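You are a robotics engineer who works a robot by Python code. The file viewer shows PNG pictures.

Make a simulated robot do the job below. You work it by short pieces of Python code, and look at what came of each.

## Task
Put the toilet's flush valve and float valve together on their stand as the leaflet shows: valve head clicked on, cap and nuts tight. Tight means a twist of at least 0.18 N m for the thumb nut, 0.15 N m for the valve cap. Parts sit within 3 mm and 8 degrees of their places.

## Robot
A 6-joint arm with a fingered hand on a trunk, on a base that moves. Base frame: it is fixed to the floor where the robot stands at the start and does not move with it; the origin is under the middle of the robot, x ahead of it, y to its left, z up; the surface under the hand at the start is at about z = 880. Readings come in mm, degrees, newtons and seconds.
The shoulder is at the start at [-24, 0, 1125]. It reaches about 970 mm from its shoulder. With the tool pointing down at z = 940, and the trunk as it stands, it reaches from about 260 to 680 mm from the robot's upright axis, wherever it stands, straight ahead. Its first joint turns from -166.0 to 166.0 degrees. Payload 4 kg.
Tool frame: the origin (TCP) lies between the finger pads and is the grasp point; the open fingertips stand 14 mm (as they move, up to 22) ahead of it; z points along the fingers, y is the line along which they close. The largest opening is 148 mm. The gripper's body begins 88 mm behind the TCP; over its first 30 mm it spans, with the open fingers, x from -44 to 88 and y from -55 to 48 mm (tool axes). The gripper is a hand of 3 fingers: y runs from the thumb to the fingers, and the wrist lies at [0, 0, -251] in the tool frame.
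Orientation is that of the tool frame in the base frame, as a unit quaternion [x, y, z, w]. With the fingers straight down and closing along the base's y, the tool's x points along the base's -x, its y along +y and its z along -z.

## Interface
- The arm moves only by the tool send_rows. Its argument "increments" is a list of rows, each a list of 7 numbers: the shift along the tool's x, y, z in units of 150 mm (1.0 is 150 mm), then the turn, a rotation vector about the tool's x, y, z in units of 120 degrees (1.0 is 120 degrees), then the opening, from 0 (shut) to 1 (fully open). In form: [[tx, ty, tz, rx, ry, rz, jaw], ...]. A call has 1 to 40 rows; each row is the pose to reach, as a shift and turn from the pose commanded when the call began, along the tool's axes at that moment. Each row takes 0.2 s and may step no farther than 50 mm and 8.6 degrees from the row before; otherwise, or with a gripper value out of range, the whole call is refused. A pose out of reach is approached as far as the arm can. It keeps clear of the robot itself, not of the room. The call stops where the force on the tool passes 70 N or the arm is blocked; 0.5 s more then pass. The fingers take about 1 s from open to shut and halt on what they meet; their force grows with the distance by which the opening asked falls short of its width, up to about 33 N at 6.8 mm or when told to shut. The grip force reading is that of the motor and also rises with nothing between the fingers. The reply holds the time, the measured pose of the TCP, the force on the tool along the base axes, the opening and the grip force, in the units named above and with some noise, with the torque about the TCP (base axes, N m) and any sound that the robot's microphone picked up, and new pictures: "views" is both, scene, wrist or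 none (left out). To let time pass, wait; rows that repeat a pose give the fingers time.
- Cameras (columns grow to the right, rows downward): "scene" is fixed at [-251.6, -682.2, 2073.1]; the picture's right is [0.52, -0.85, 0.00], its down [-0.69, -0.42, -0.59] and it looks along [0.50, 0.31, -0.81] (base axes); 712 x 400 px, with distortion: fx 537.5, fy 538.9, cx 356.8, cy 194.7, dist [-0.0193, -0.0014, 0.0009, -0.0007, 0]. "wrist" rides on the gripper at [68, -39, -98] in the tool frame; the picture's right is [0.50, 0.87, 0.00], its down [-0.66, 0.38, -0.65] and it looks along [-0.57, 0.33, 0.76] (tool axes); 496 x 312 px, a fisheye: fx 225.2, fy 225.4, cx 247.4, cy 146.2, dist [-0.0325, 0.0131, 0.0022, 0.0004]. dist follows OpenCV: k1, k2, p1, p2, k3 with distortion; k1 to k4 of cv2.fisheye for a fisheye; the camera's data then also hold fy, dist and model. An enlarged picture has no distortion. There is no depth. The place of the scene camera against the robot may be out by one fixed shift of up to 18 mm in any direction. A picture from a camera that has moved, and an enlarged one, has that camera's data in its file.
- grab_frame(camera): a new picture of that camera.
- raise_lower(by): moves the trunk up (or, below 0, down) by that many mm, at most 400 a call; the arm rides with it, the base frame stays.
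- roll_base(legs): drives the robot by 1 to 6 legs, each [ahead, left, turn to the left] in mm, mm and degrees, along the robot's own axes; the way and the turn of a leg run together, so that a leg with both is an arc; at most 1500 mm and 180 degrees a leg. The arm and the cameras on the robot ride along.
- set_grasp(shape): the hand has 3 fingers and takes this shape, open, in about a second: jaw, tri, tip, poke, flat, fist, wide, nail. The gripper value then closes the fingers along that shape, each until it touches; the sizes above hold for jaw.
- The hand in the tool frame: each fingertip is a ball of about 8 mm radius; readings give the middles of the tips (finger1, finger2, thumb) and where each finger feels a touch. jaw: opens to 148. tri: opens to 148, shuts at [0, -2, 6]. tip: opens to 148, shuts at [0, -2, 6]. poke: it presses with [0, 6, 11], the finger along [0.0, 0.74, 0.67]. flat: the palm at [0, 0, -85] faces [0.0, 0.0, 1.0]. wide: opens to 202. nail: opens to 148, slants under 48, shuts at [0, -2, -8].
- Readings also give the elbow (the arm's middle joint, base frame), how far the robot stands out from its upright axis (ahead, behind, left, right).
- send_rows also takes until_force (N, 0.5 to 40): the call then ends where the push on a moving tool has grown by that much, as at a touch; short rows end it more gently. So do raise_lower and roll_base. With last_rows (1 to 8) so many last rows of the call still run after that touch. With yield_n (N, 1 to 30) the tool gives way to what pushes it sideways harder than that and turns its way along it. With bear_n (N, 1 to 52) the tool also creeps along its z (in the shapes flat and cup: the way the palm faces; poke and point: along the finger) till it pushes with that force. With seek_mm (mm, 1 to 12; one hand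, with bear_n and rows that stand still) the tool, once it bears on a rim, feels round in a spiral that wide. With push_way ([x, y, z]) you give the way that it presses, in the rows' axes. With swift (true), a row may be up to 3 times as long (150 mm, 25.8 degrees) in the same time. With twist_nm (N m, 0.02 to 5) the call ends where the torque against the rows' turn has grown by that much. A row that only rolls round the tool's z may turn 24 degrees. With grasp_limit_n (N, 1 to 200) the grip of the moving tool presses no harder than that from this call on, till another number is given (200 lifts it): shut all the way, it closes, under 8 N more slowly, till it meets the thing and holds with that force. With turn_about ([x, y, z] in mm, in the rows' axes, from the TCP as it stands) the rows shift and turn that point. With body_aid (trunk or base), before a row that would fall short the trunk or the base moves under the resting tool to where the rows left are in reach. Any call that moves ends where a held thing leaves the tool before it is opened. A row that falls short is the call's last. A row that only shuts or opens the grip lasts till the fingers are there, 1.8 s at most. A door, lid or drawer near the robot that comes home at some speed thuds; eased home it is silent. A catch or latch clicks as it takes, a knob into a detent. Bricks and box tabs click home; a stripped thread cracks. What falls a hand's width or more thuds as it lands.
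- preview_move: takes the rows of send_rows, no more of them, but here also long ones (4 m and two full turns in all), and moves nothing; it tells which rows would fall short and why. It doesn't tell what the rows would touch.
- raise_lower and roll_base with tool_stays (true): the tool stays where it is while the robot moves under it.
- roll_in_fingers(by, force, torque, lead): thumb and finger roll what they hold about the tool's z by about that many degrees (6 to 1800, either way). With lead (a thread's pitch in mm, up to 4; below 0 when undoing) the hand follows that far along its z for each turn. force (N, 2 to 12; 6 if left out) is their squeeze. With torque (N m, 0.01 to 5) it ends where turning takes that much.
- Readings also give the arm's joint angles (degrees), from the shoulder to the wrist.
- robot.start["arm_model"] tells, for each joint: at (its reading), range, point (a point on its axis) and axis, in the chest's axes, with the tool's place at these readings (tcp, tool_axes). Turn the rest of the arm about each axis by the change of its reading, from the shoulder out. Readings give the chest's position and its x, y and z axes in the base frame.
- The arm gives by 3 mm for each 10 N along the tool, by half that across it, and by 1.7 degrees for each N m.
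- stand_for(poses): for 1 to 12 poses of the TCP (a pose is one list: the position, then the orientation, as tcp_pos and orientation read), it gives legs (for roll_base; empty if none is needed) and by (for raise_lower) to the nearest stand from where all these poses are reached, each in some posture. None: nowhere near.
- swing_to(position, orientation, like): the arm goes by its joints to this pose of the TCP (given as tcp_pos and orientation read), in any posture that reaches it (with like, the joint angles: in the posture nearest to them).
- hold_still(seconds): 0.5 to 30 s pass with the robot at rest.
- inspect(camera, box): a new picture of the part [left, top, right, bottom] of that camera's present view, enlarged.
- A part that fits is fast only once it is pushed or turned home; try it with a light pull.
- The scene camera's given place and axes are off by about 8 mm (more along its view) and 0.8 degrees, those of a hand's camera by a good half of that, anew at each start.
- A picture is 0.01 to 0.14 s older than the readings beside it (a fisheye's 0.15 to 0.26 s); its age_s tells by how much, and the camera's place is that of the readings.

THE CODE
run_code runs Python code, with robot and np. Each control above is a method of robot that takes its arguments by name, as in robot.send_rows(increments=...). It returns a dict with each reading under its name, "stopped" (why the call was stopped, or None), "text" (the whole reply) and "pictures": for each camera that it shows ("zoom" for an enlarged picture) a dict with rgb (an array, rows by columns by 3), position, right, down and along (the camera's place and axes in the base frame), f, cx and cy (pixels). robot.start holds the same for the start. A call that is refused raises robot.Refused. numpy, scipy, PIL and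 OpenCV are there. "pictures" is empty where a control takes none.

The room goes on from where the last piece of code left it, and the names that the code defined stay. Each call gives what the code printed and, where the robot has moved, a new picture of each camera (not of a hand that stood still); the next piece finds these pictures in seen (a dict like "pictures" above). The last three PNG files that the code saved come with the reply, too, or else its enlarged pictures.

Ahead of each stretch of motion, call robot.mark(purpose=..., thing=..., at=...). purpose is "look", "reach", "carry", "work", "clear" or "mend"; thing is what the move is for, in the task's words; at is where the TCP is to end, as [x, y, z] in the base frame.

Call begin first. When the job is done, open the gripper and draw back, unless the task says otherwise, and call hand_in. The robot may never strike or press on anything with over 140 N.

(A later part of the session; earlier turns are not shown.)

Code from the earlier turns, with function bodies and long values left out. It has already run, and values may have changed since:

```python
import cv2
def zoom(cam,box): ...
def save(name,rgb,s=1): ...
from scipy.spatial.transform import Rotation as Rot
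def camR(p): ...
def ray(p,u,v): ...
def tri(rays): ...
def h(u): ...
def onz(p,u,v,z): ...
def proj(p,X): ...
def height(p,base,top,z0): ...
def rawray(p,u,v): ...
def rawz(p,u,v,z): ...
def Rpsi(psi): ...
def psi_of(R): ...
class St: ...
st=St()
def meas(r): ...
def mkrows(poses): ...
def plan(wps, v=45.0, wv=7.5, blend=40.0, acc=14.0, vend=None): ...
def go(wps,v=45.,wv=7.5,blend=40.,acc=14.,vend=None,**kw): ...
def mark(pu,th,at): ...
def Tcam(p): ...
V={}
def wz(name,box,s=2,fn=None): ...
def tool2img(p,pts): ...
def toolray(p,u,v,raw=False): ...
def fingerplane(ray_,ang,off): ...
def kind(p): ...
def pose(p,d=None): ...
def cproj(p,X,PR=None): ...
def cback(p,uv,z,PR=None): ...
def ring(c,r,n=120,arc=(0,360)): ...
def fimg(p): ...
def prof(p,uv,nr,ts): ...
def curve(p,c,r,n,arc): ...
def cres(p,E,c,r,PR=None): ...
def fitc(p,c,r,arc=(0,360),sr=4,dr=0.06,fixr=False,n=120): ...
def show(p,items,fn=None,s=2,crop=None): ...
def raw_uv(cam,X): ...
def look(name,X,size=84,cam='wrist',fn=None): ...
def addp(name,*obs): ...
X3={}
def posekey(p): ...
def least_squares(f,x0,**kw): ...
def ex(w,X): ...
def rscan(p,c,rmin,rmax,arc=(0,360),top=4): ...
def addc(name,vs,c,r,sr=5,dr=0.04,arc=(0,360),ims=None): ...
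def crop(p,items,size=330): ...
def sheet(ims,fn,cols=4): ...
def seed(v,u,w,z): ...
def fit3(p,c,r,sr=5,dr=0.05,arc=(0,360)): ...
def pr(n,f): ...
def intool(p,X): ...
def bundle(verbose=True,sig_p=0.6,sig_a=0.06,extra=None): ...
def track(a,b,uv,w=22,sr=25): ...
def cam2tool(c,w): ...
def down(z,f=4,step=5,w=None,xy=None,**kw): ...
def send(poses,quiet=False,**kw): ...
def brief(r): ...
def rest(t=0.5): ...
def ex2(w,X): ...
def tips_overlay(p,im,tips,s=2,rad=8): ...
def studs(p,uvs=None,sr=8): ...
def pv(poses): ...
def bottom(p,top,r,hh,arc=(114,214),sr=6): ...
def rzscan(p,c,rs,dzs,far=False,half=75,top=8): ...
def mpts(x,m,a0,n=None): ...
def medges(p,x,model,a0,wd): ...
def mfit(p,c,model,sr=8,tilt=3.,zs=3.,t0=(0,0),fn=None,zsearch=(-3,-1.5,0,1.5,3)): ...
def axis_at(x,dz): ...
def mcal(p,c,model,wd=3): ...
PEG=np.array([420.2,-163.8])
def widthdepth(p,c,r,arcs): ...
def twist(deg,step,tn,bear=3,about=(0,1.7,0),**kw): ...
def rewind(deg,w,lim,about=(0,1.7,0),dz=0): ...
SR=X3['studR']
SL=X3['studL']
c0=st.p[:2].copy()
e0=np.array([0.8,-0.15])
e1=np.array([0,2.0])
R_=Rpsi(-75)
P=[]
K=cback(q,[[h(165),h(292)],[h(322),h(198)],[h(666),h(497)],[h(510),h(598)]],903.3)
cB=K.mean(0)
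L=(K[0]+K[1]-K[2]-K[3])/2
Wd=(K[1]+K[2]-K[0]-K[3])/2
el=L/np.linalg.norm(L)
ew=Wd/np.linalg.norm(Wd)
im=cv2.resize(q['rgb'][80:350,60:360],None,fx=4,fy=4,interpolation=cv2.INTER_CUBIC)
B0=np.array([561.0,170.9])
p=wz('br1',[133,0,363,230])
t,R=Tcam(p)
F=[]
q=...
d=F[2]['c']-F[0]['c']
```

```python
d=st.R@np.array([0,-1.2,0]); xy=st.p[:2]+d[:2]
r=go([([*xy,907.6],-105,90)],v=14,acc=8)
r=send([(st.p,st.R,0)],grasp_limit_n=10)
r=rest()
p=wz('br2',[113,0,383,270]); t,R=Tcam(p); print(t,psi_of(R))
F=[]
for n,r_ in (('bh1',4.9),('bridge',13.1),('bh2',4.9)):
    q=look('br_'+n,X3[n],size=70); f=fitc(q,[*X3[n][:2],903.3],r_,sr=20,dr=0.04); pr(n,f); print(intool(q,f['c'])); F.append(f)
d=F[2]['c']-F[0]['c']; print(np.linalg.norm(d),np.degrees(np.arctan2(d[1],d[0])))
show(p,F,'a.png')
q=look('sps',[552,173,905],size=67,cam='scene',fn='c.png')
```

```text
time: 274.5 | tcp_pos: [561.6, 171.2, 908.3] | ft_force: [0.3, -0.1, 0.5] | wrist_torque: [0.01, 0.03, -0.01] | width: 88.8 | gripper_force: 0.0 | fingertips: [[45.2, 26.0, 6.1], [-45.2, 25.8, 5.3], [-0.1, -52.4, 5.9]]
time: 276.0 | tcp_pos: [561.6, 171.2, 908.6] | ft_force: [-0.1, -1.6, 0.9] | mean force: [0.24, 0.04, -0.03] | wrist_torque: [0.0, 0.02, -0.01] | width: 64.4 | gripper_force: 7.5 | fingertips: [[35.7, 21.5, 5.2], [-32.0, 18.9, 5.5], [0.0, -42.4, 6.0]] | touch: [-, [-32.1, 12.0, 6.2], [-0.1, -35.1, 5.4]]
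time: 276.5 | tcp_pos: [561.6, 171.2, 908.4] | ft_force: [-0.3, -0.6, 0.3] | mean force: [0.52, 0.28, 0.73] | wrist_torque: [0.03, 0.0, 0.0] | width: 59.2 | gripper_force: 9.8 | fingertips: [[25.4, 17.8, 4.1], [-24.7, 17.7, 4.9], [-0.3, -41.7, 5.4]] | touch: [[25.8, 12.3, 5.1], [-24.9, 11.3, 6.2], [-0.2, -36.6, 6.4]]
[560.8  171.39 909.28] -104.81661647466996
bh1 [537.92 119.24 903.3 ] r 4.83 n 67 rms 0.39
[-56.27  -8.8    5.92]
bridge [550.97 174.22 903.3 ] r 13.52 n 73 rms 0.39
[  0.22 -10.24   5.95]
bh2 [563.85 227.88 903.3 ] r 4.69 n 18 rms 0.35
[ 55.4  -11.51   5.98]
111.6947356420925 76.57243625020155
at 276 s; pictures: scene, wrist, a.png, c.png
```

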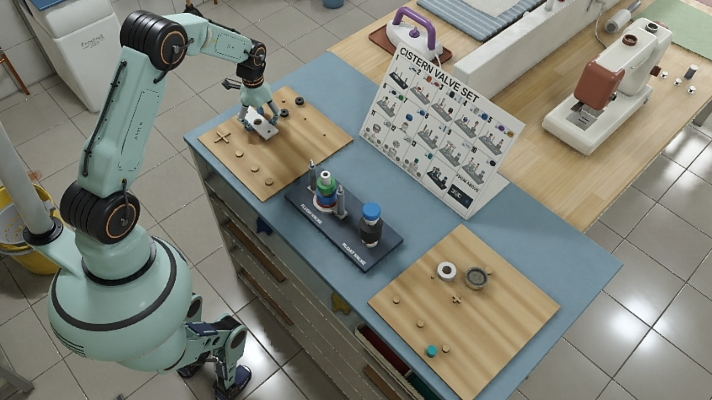

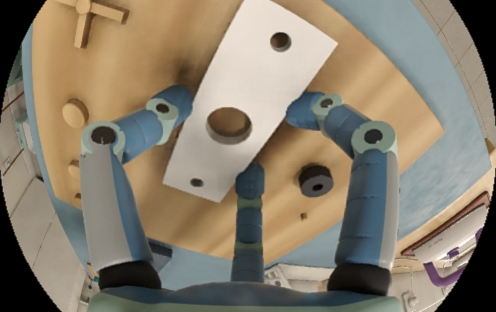

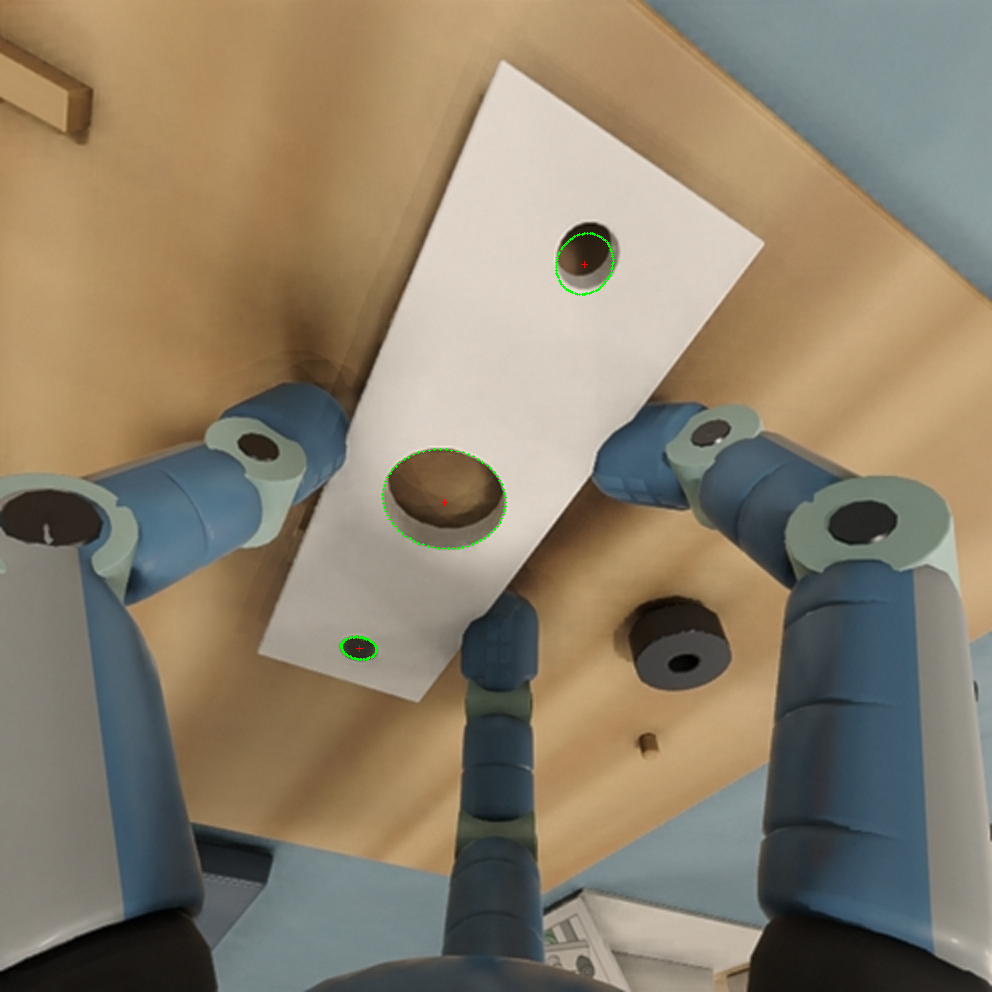

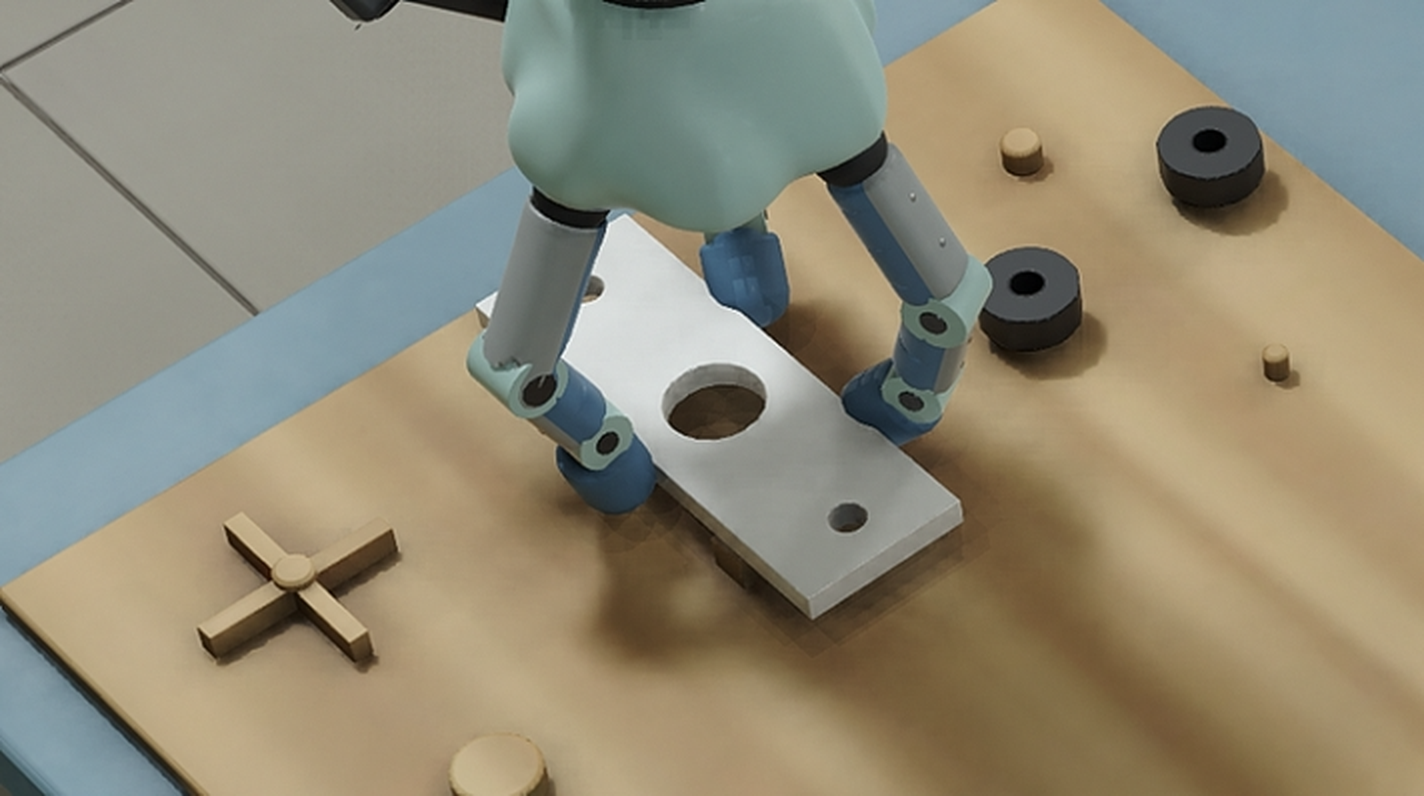

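```python
def plate_model():
    A=[];T=[]
    for s in (-1,1):
        for a in np.linspace(-68,68,60):
            if s<0 and abs(a)<16: continue
            if s>0 and 8<abs(a)<48: continue
            A.append([a,24*s,0]);T.append([1,0,0])
        for b in np.linspace(-22,22,24): A.append([70*s,b,0]);T.append([0,1,0])
    for a0_,r_,n in ((-55,4.9,24),(0,13.15,48),(55,4.9,24)):
        for th in np.linspace(0,2*np.pi,n,endpoint=False): A.append([a0_+r_*np.cos(th),r_*np.sin(th),0]);T.append([-np.sin(th),np.cos(th),0])
    return np.array(A,float),np.array(T,float)
PA,PT=plate_model()
def plate_pts(p,x,A):
    t,R=Tcam(p); Rp=Rot.from_rotvec(np.radians(x[3:])).as_matrix(); return (A@Rp.T+x[:3])@R.T+t
def pfit(p,x,wds=(8,5,3,2,1.5),fn=None):
    x=np.array(x,float); H,W=p['rgb'].shape[:2]
    for wd in wds:
        uv=cproj(p,plate_pts(p,x,PA)); tt=cproj(p,plate_pts(p,x,PA+0.1*PT))-uv; tt/=np.linalg.norm(tt,axis=1)[:,None]; nr=np.c_[tt[:,1],-tt[:,0]]
        ts=np.arange(-wd,wd+.01,.125); G=prof(p,uv,nr,ts); k=G.argmax(1); ok=(k>0)&(k<len(ts)-1)&(G.max(1)>3)&(uv[:,0]>3)&(uv[:,0]<W-4)&(uv[:,1]>3)&(uv[:,1]<H-4)
        E=uv+nr*ts[k][:,None]
        res=lambda x:(((cproj(p,plate_pts(p,x,PA))-E)*nr).sum(1))[ok]
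        x=least_squares(res,x,loss='cauchy',f_scale=.4).x
    e=res(x); print('plate',x,'inl %d/%d'%((abs(e)<.6).sum(),len(PA)))
    if fn:
        im=cv2.resize(p['rgb'],None,fx=2,fy=2,interpolation=cv2.INTER_CUBIC)
        for u,v in cproj(p,plate_pts(p,x,PA)): cv2.circle(im,(int(round(2*u+.5)),int(round(2*v+.5))),1,(0,200,0),-1)
        save(fn,im)
    return x
x1=pfit(V['br1'],[0,-11,39,0,0,0])
x2=pfit(V['br2'],[0.5,-10.3,4.5,0,0,-1],fn='a.png')
```

```text
plate [  0.62 -11.43  38.84   0.51   0.06   0.18] inl 201/214
plate [  1.95 -10.98   3.47  -0.33  -0.37  -1.48] inl 210/214
at 276 s; pictures: a.png
```

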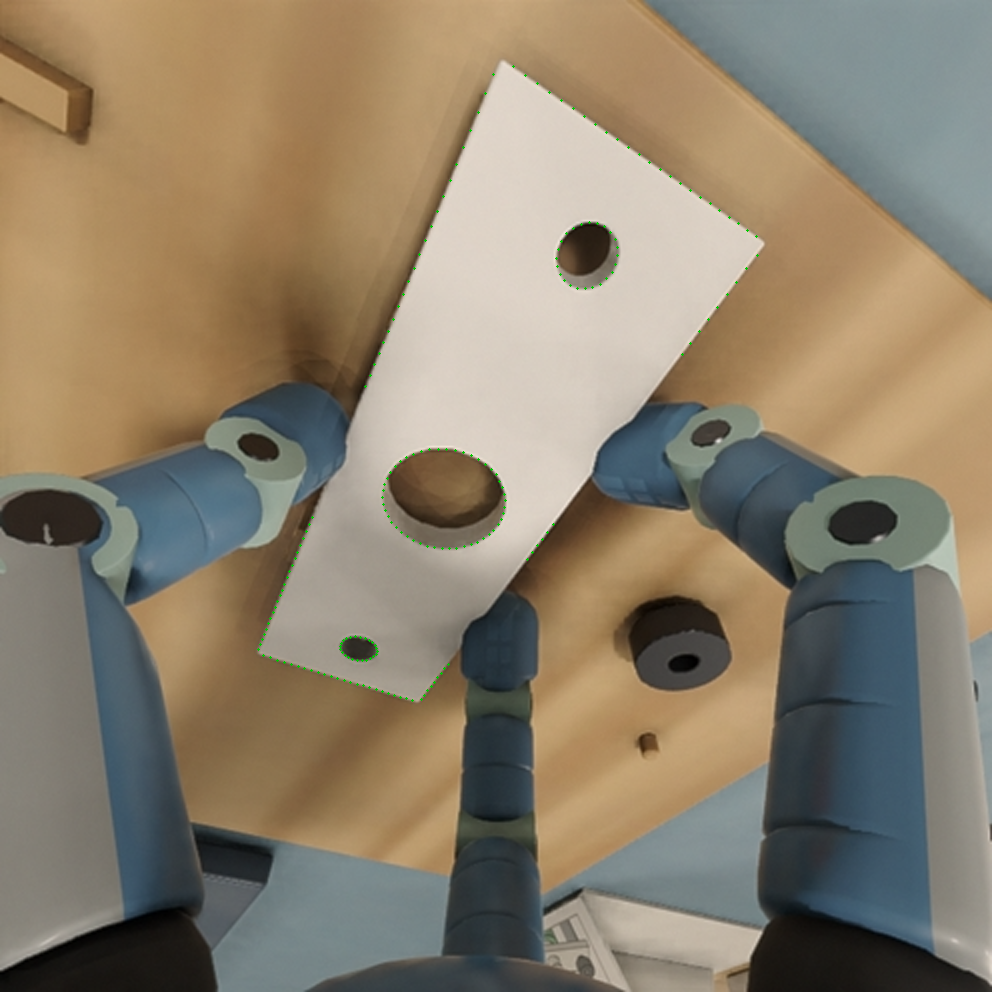

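```python
mark('carry','bridge plate',[431,-167,1010])
r=go([([st.p[0],st.p[1],935],-105,0)],v=9,acc=5)
p=wz('br3',[113,0,383,270]); x3=pfit(p,x2,fn='a.png')
```

```text
time: 277.7 | tcp_pos: [559.6, 171.7, 935.8] | ft_force: [0.1, 1.3, -1.2] | wrist_torque: [-0.01, 0.0, 0.0] | width: 58.8 | gripper_force: 9.7 | fingertips: [[24.3, 17.7, 4.3], [-23.9, 18.4, 3.7], [-0.3, -41.7, 5.4]] | touch: [[24.6, 11.8, 3.7], [-24.2, 11.9, 3.4], [-0.2, -35.2, 7.0]]
plate [  1.17 -11.26   3.32  -0.88  -0.68  -0.16] inl 203/214
at 278 s; pictures: scene, wrist, a.png
```

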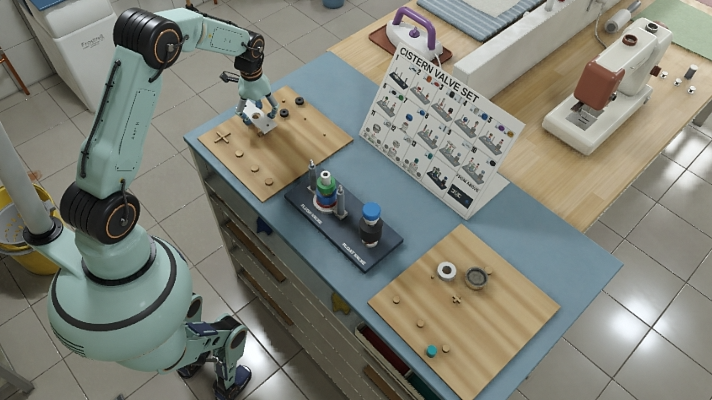

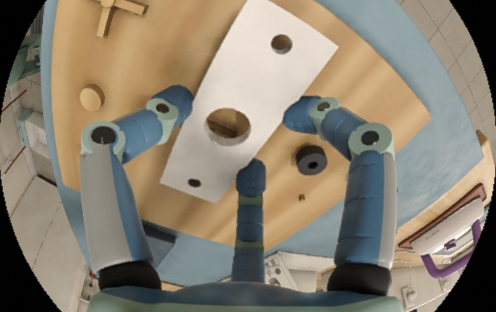

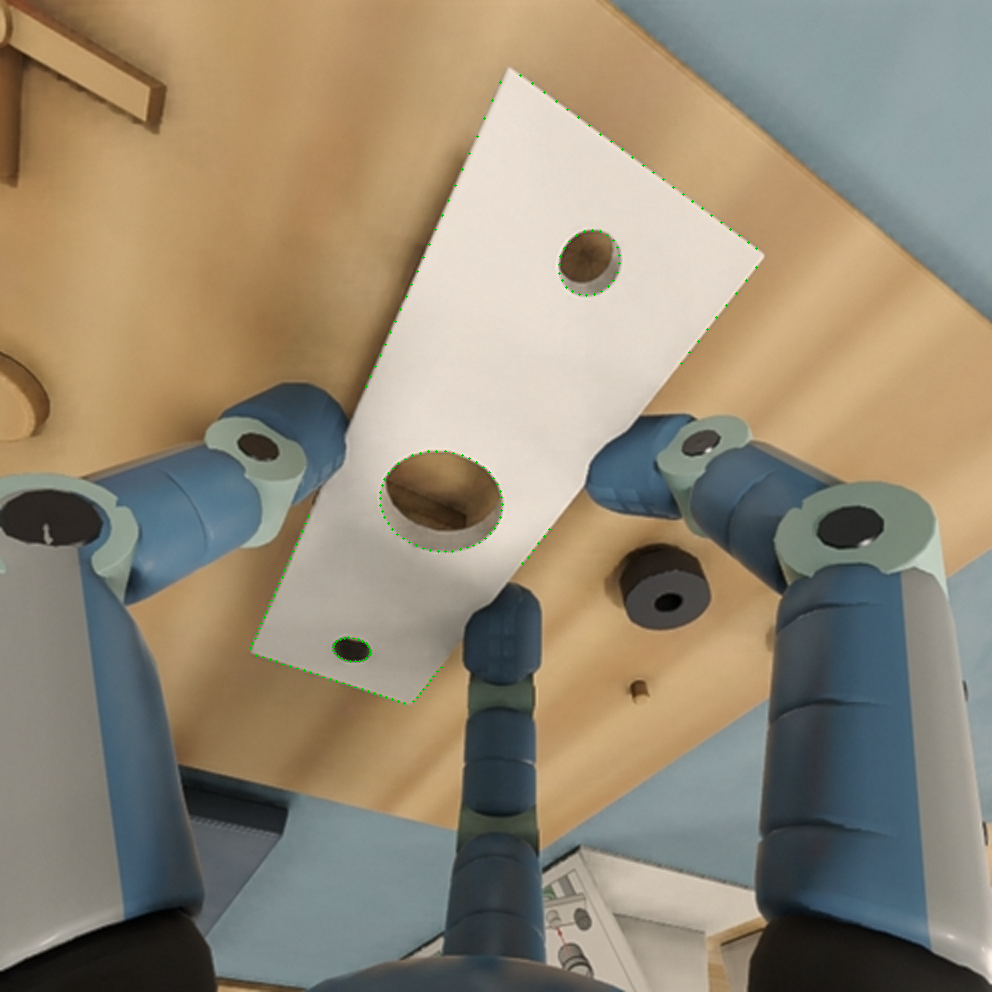

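```python
psiB=-105.1
e=Rpsi(psiB)@np.array([x3[0],x3[1],0]); tg=np.array([420.6,-163.2])-e[:2]; print(tg)
mark('carry','bridge plate',[*tg,1010])
r=go([([535,100,1020],psiB,0),([490,-10,1062],psiB,0),([*tg,1060],psiB,0),([*tg,1042],psiB,0)],blend=[50,50,9],v=42,acc=11,quiet=True)
r=rest()
p=wz('br4',[113,0,383,270]); x4=pfit(p,x3,fn='a.png'); t,R=Tcam(p); print(t,psi_of(R))
HL=plate_pts(p,x4,np.array([[55.,0,0],[0,0,0],[-55,0,0],[55,0,8],[0,0,8],[-55,0,8]])); print(HL)
q=look('hL',HL[0],size=50); show(q,[(HL[0],4.9),(HL[3],4.9),(SL,2.9)],'b.png')
q=look('hC',HL[1],size=60); show(q,[(HL[1],13.15),(HL[4],13.15),([*PEG[:2],1016.6],12)],'c.png')
```

```text
[ 431.17 -167.26]
time: 281.2 | tcp_pos: [430.7, -166.2, 1042.4] | ft_force: [0.9, -0.9, 0.0] | mean force: [-0.13, 0.14, -0.62] | wrist_torque: [-0.02, 0.02, 0.01] | width: 59.0 | gripper_force: 10.2 | fingertips: [[24.2, 18.0, 3.7], [-23.9, 18.4, 3.7], [-0.3, -41.7, 5.4]] | touch: [[24.8, 11.8, 4.4], [-23.6, 12.1, 3.9], [-0.3, -35.9, 6.2]]
plate [  1.14 -11.23   2.93  -0.54  -0.17   0.09] inl 205/214
[ 431.76 -167.28 1042.56] -104.94933907230275
[[ 435.49 -110.18 1039.34]
 [ 421.22 -163.29 1039.58]
 [ 406.95 -216.41 1039.82]
 [ 435.59 -110.24 1031.34]
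 [ 421.31 -163.35 1031.58]
 [ 407.04 -216.47 1031.82]]
at 281 s; pictures: scene, wrist, a.png, b.png, c.png
```

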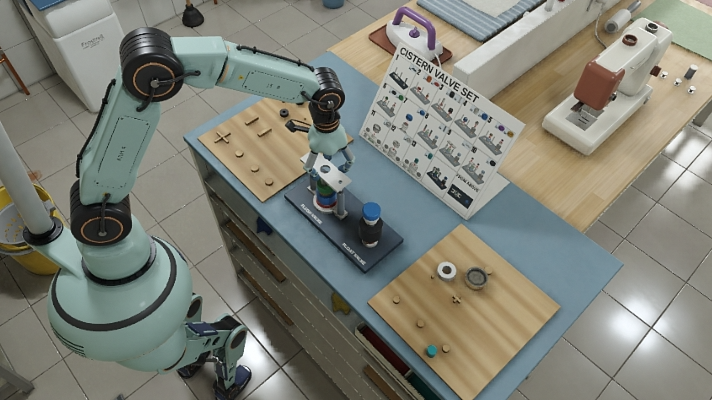

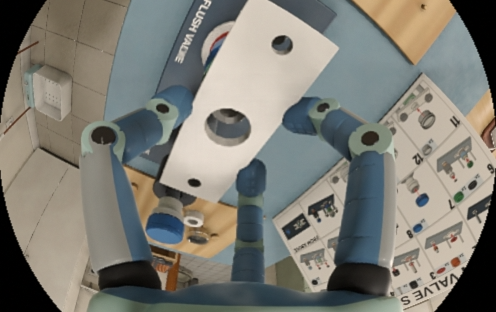

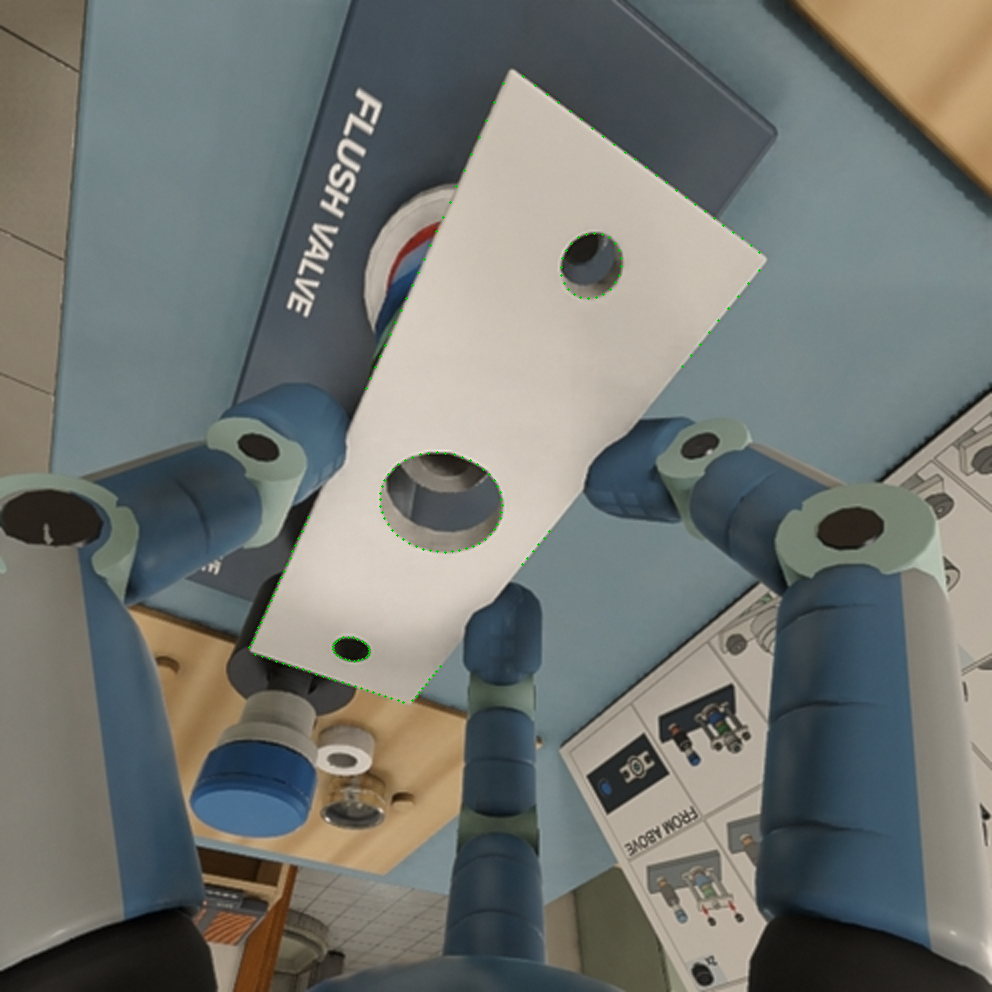

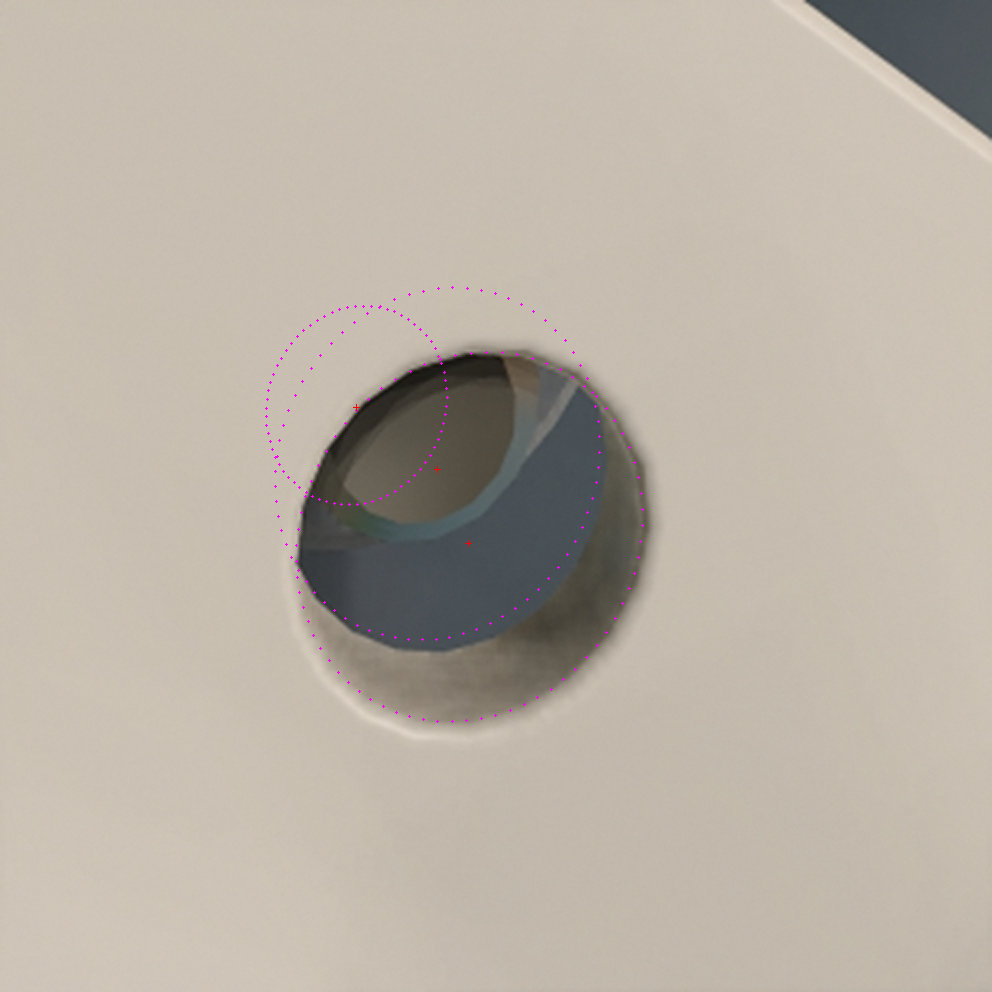

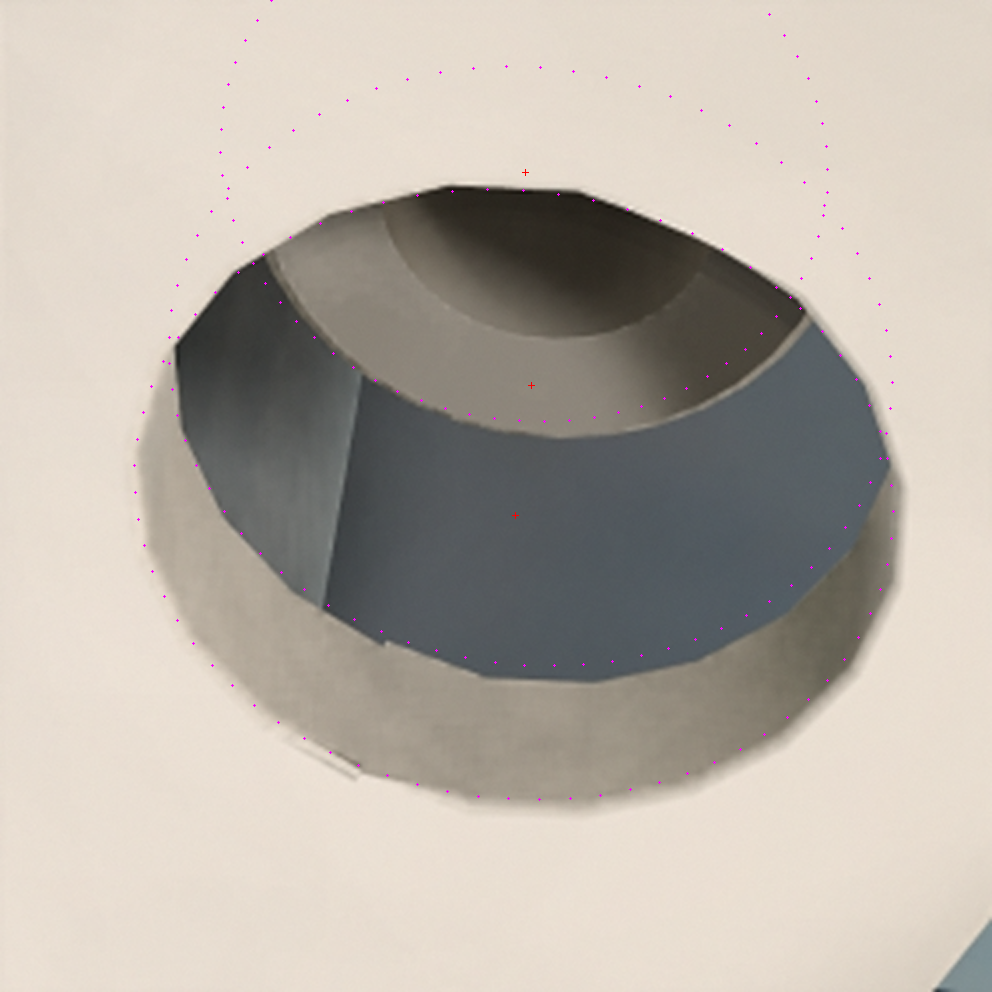

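```python
q=V['hL']; s=cback(q,[h(425),h(424)],1023.4)[0]; f=fitc(q,s,2.9,sr=5,dr=0,fixr=True,arc=(-140,60)); print(s); pr('stud',f); print('stud-hole',f['c'][:2]-HL[3][:2]); show(q,[f],'b.png',s=1)
q=V['hC']; g=fitc(q,[*PEG[:2],1016.4],12,sr=10,dr=0,fixr=True,arc=(235,335)); pr('tube',g); print('tube-hole',g['c'][:2]-HL[4][:2])
q=look('sps',[420,-164,1020],size=67,cam='scene'); show(q,[(HL[0],4.9),(HL[1],13.15),(HL[2],4.9),(SR,2.9),(SR-[0,0,24.5],10),(SL-[0,0,24.5],10)],'c.png')
```

```text
[ 436.39 -110.72 1023.4 ]
stud [ 436.33 -110.81 1023.4 ] r 2.90 n 85 rms 0.38
stud-hole [ 0.75 -0.57]
tube [ 421.12 -164.39 1016.4 ] r 12.00 n 70 rms 0.36
tube-hole [-0.2  -1.04]
at 281 s; pictures: b.png, c.png
```

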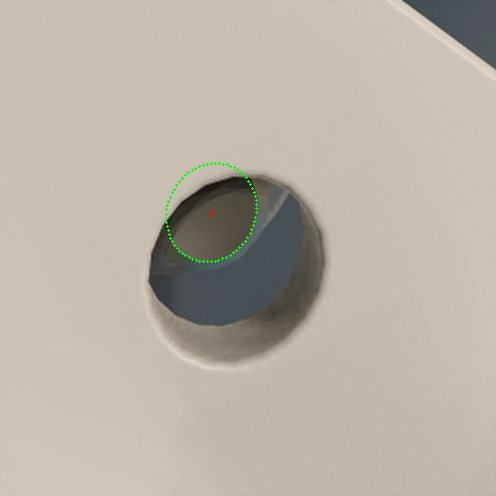

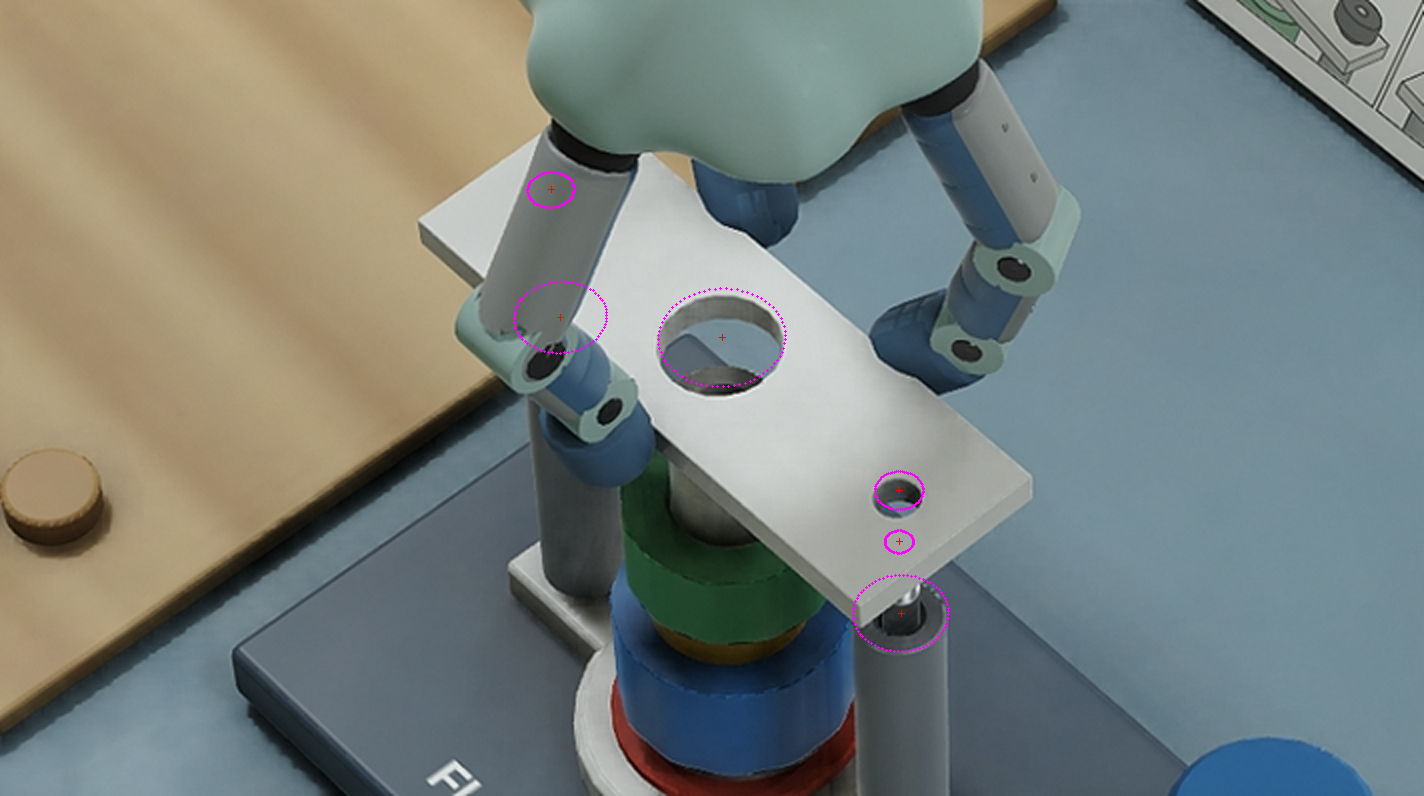

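```python
c0=st.p[:2]+[0.2,-0.6]; R_=Rpsi(psiB)
P=[(np.r_[c0,z_],R_,0) for z_ in np.arange(1038.5,1003,-3.5)]
r=send(P,until_force=3.5); print(st.p)
p=wz('br5',[113,0,383,270]); x5=pfit(p,x4,fn='a.png'); t,R=Tcam(p); print(t,psi_of(R))
q=look('sps',[420,-164,1005],size=67,cam='scene',fn='c.png')
```

```text
time: 282.9 | tcp_pos: [432.3, -167.6, 1028.4] | ft_force: [-0.5, 0.0, 3.0] | wrist_torque: [0.03, 0.03, 0.0] | width: 59.2 | gripper_force: 9.4 | fingertips: [[24.2, 18.0, 3.7], [-23.9, 18.4, 3.7], [0.4, -40.8, 4.8]] | touch: [[24.2, 12.3, 4.2], [-23.7, 11.8, 3.7], [-0.3, -35.2, 4.9]] | stopped in row 6: the force on the tool changed by as much as was asked; the commanded pose now lies on the row's line, as far along as the tool got
[ 431.37 -167.86 1028.4 ]
plate [  1.11 -11.     2.6   -0.55  -0.23   0.24] inl 204/214
[ 431.05 -169.26 1030.15] -104.87281839627062
at 283 s; pictures: scene, wrist, a.png, c.png
```

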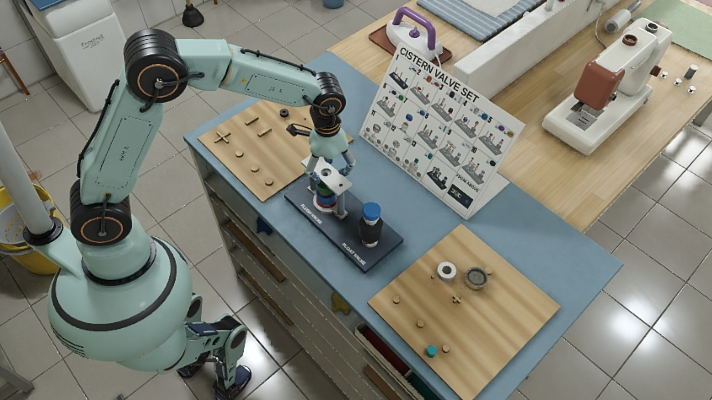

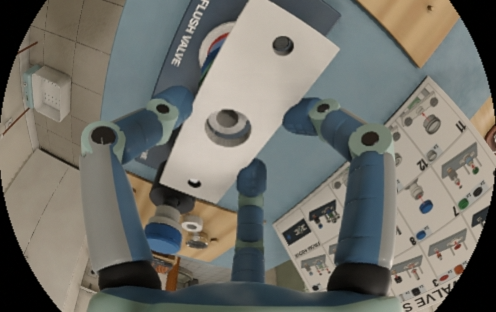

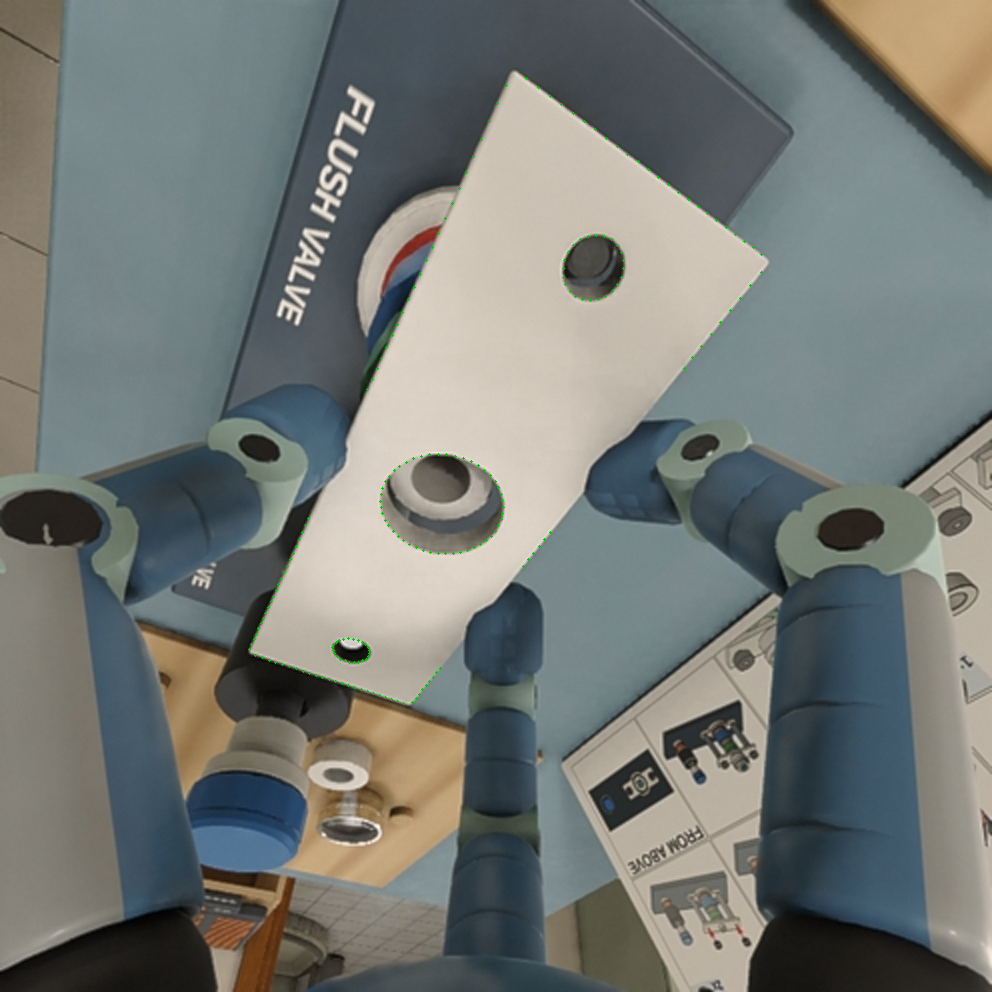

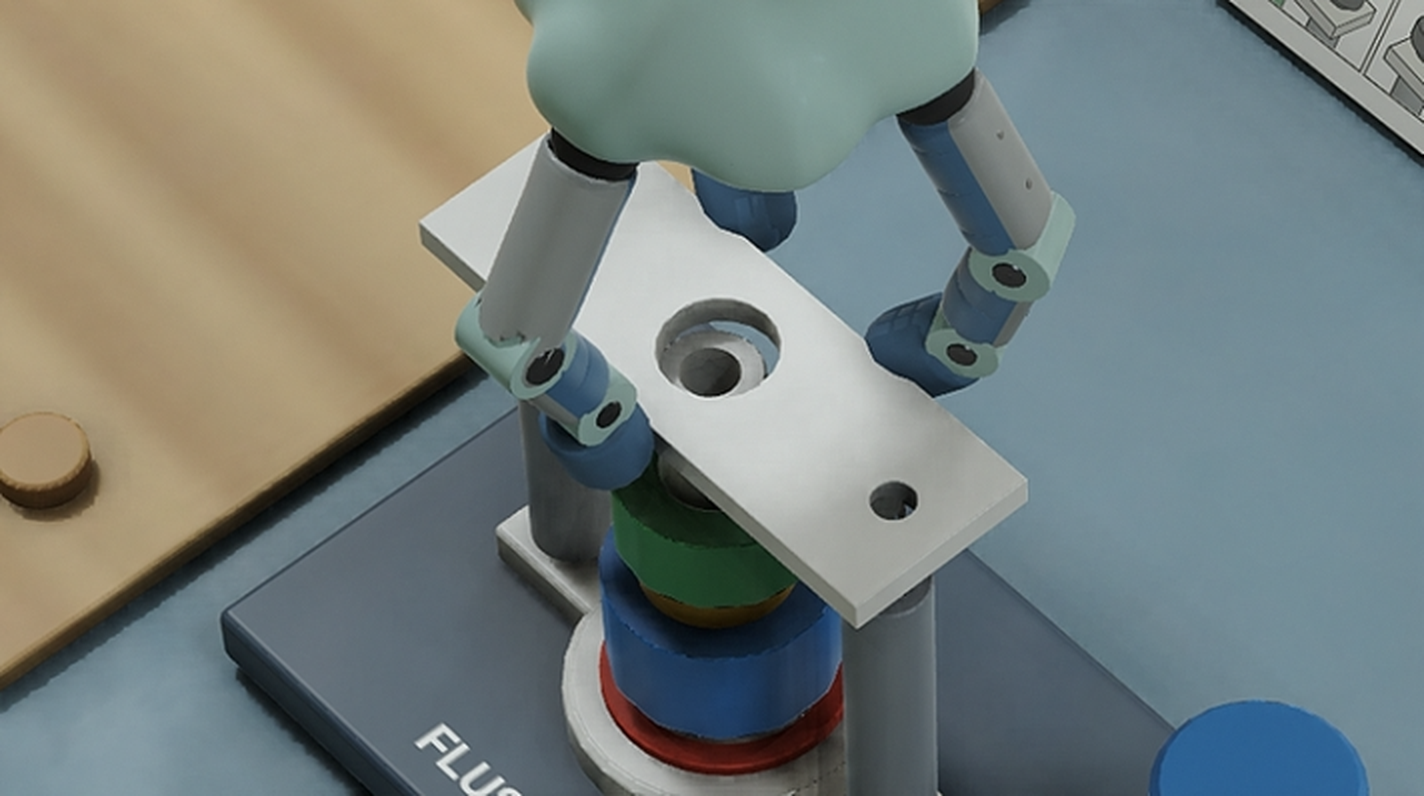

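```python
p=wz('br5',[113,0,383,270]); x5=pfit(p,x5)
HL=plate_pts(p,x5,np.array([[55.,0,0],[0,0,0],[-55,0,0],[55,0,8],[0,0,8],[-55,0,8]])); print(HL)
zb=HL[4][2]
q=look('hL',HL[0],size=50); s=fitc(q,[*HL[0][:2],zb+7],2.9,sr=14,dr=0,fixr=True); pr('stud',s); print('stud-hole',s['c'][:2]-HL[0][:2]); i1=show(q,[s,(HL[0],4.9)],s=1)
q=look('hC',HL[1],size=60); g=fitc(q,[*HL[4][:2],zb],6.68,sr=25,dr=0,fixr=True); pr('tube bore',g); print('tube-hole',g['c'][:2]-HL[4][:2]); show(q,[g,(g['c']-[0,0,0.7],11.95),(HL[4],13.15)],'b.png')
q=look('hR',HL[2],size=50); i2=show(q,[(HL[2],4.9),([*HL[2][:2],zb+7],2.9)],s=1); sheet([i1,i2],'a.png',2)
q=V['sps']; f=fitc(q,[420.5,-164,1025],13.15,sr=8,dr=0,fixr=True); pr('hole',f); g2=fitc(q,[420,-164,1016.8],6.68,sr=8,dr=0,fixr=True); pr('bore',g2); save('c.png',crop(q,[f,g2],700))
```

```text
plate [  1.11 -11.     2.61  -0.55  -0.23   0.25] inl 203/214
[[ 435.07 -112.28 1027.18]
 [ 420.72 -165.37 1027.51]
 [ 406.36 -218.47 1027.83]
 [ 435.15 -112.35 1019.18]
 [ 420.8  -165.44 1019.51]
 [ 406.45 -218.54 1019.83]]
stud [ 434.13 -111.74 1026.51] r 2.90 n 26 rms 0.44
stud-hole [-0.94  0.54]
tube bore [ 419.77 -163.94 1019.51] r 6.68 n 113 rms 0.28
tube-hole [-1.03  1.51]
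hole [ 421.46 -164.53 1025.  ] r 13.15 n 111 rms 0.31
bore [ 420.34 -162.86 1016.8 ] r 6.68 n 115 rms 0.34
at 283 s; pictures: b.png, a.png, c.png
```

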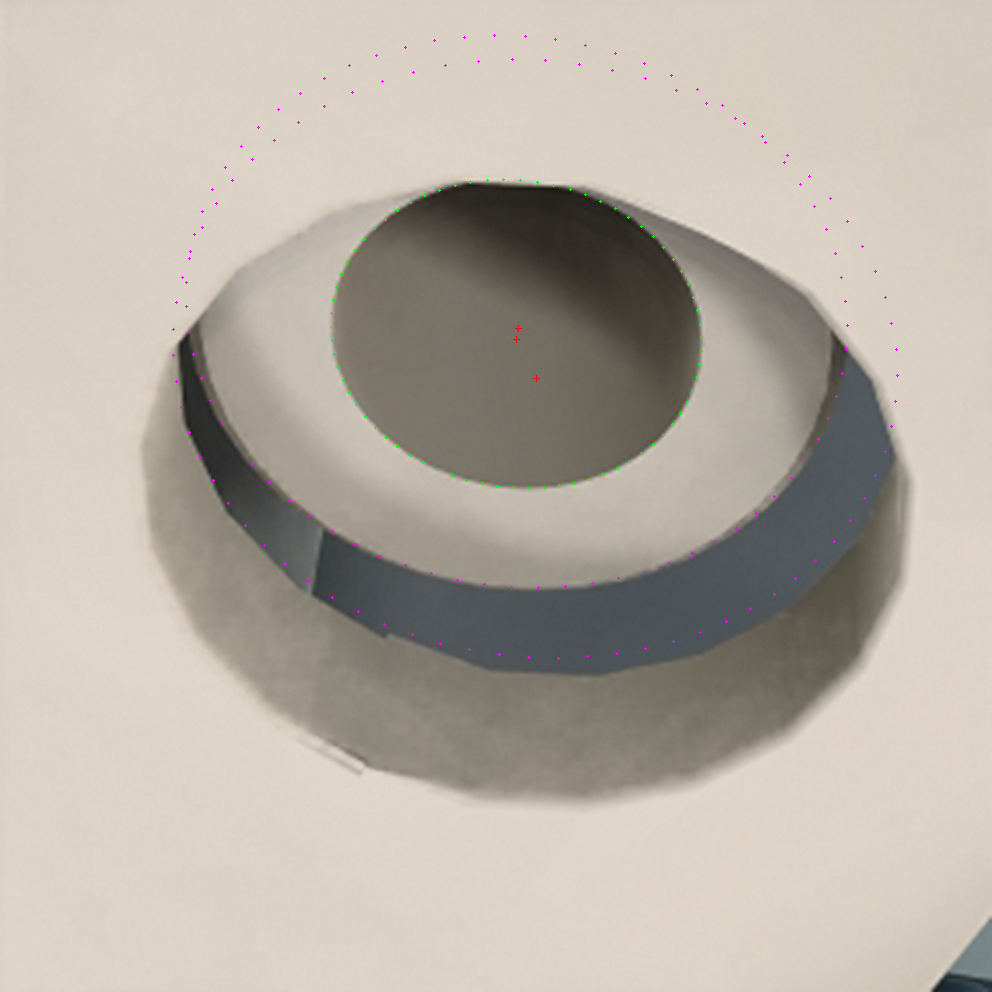

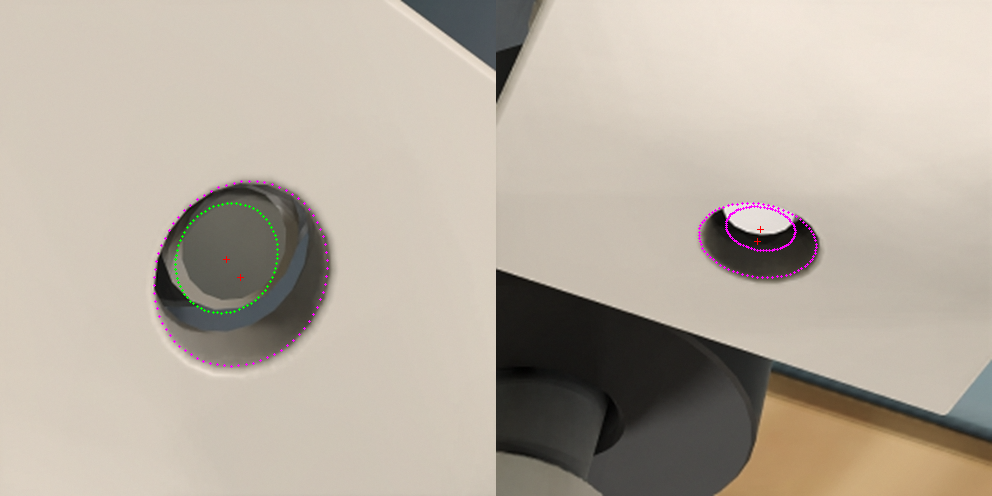

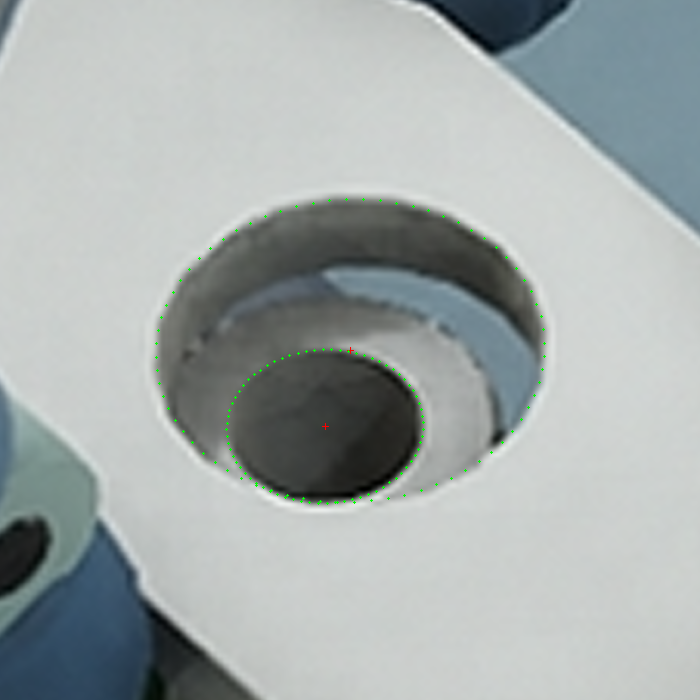

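```python
c0=st.p[:2]+[-1.0,1.4]; z0=st.p[2]
P=[(np.r_[c0,z0+1],R_,0)]+[(np.r_[c0,z_],R_,0) for z_ in np.arange(z0-1,1003,-3.0)]
r=send(P,until_force=3.5); print(st.p)
p=wz('br5',[113,0,383,270]); x5=pfit(p,x5,fn='a.png'); t,R=Tcam(p); print(t,psi_of(R))
q=look('sps',[420,-164,1005],size=67,cam='scene',fn='c.png')
```

```text
time: 285.4 | tcp_pos: [431.3, -167.0, 1010.9] | ft_force: [0.1, 0.1, 0.9] | wrist_torque: [0.0, 0.01, -0.02] | width: 58.8 | gripper_force: 9.8 | fingertips: [[24.2, 18.0, 3.7], [-23.9, 18.4, 3.7], [0.4, -40.8, 4.8]] | touch: [[24.5, 13.3, 3.4], [-24.5, 13.7, 3.8], [0.6, -35.5, 4.9]] | stopped in row 10: the force on the tool changed by as much as was asked; the commanded pose now lies on the row's line, as far along as the tool got
[ 430.37 -166.46 1010.9 ]
plate [  1.22 -10.85   2.39  -0.74  -0.07   0.  ] inl 168/214
[ 432.58 -166.49 1011.07] -104.87510421765765
at 285 s; pictures: scene, wrist, a.png, c.png
```

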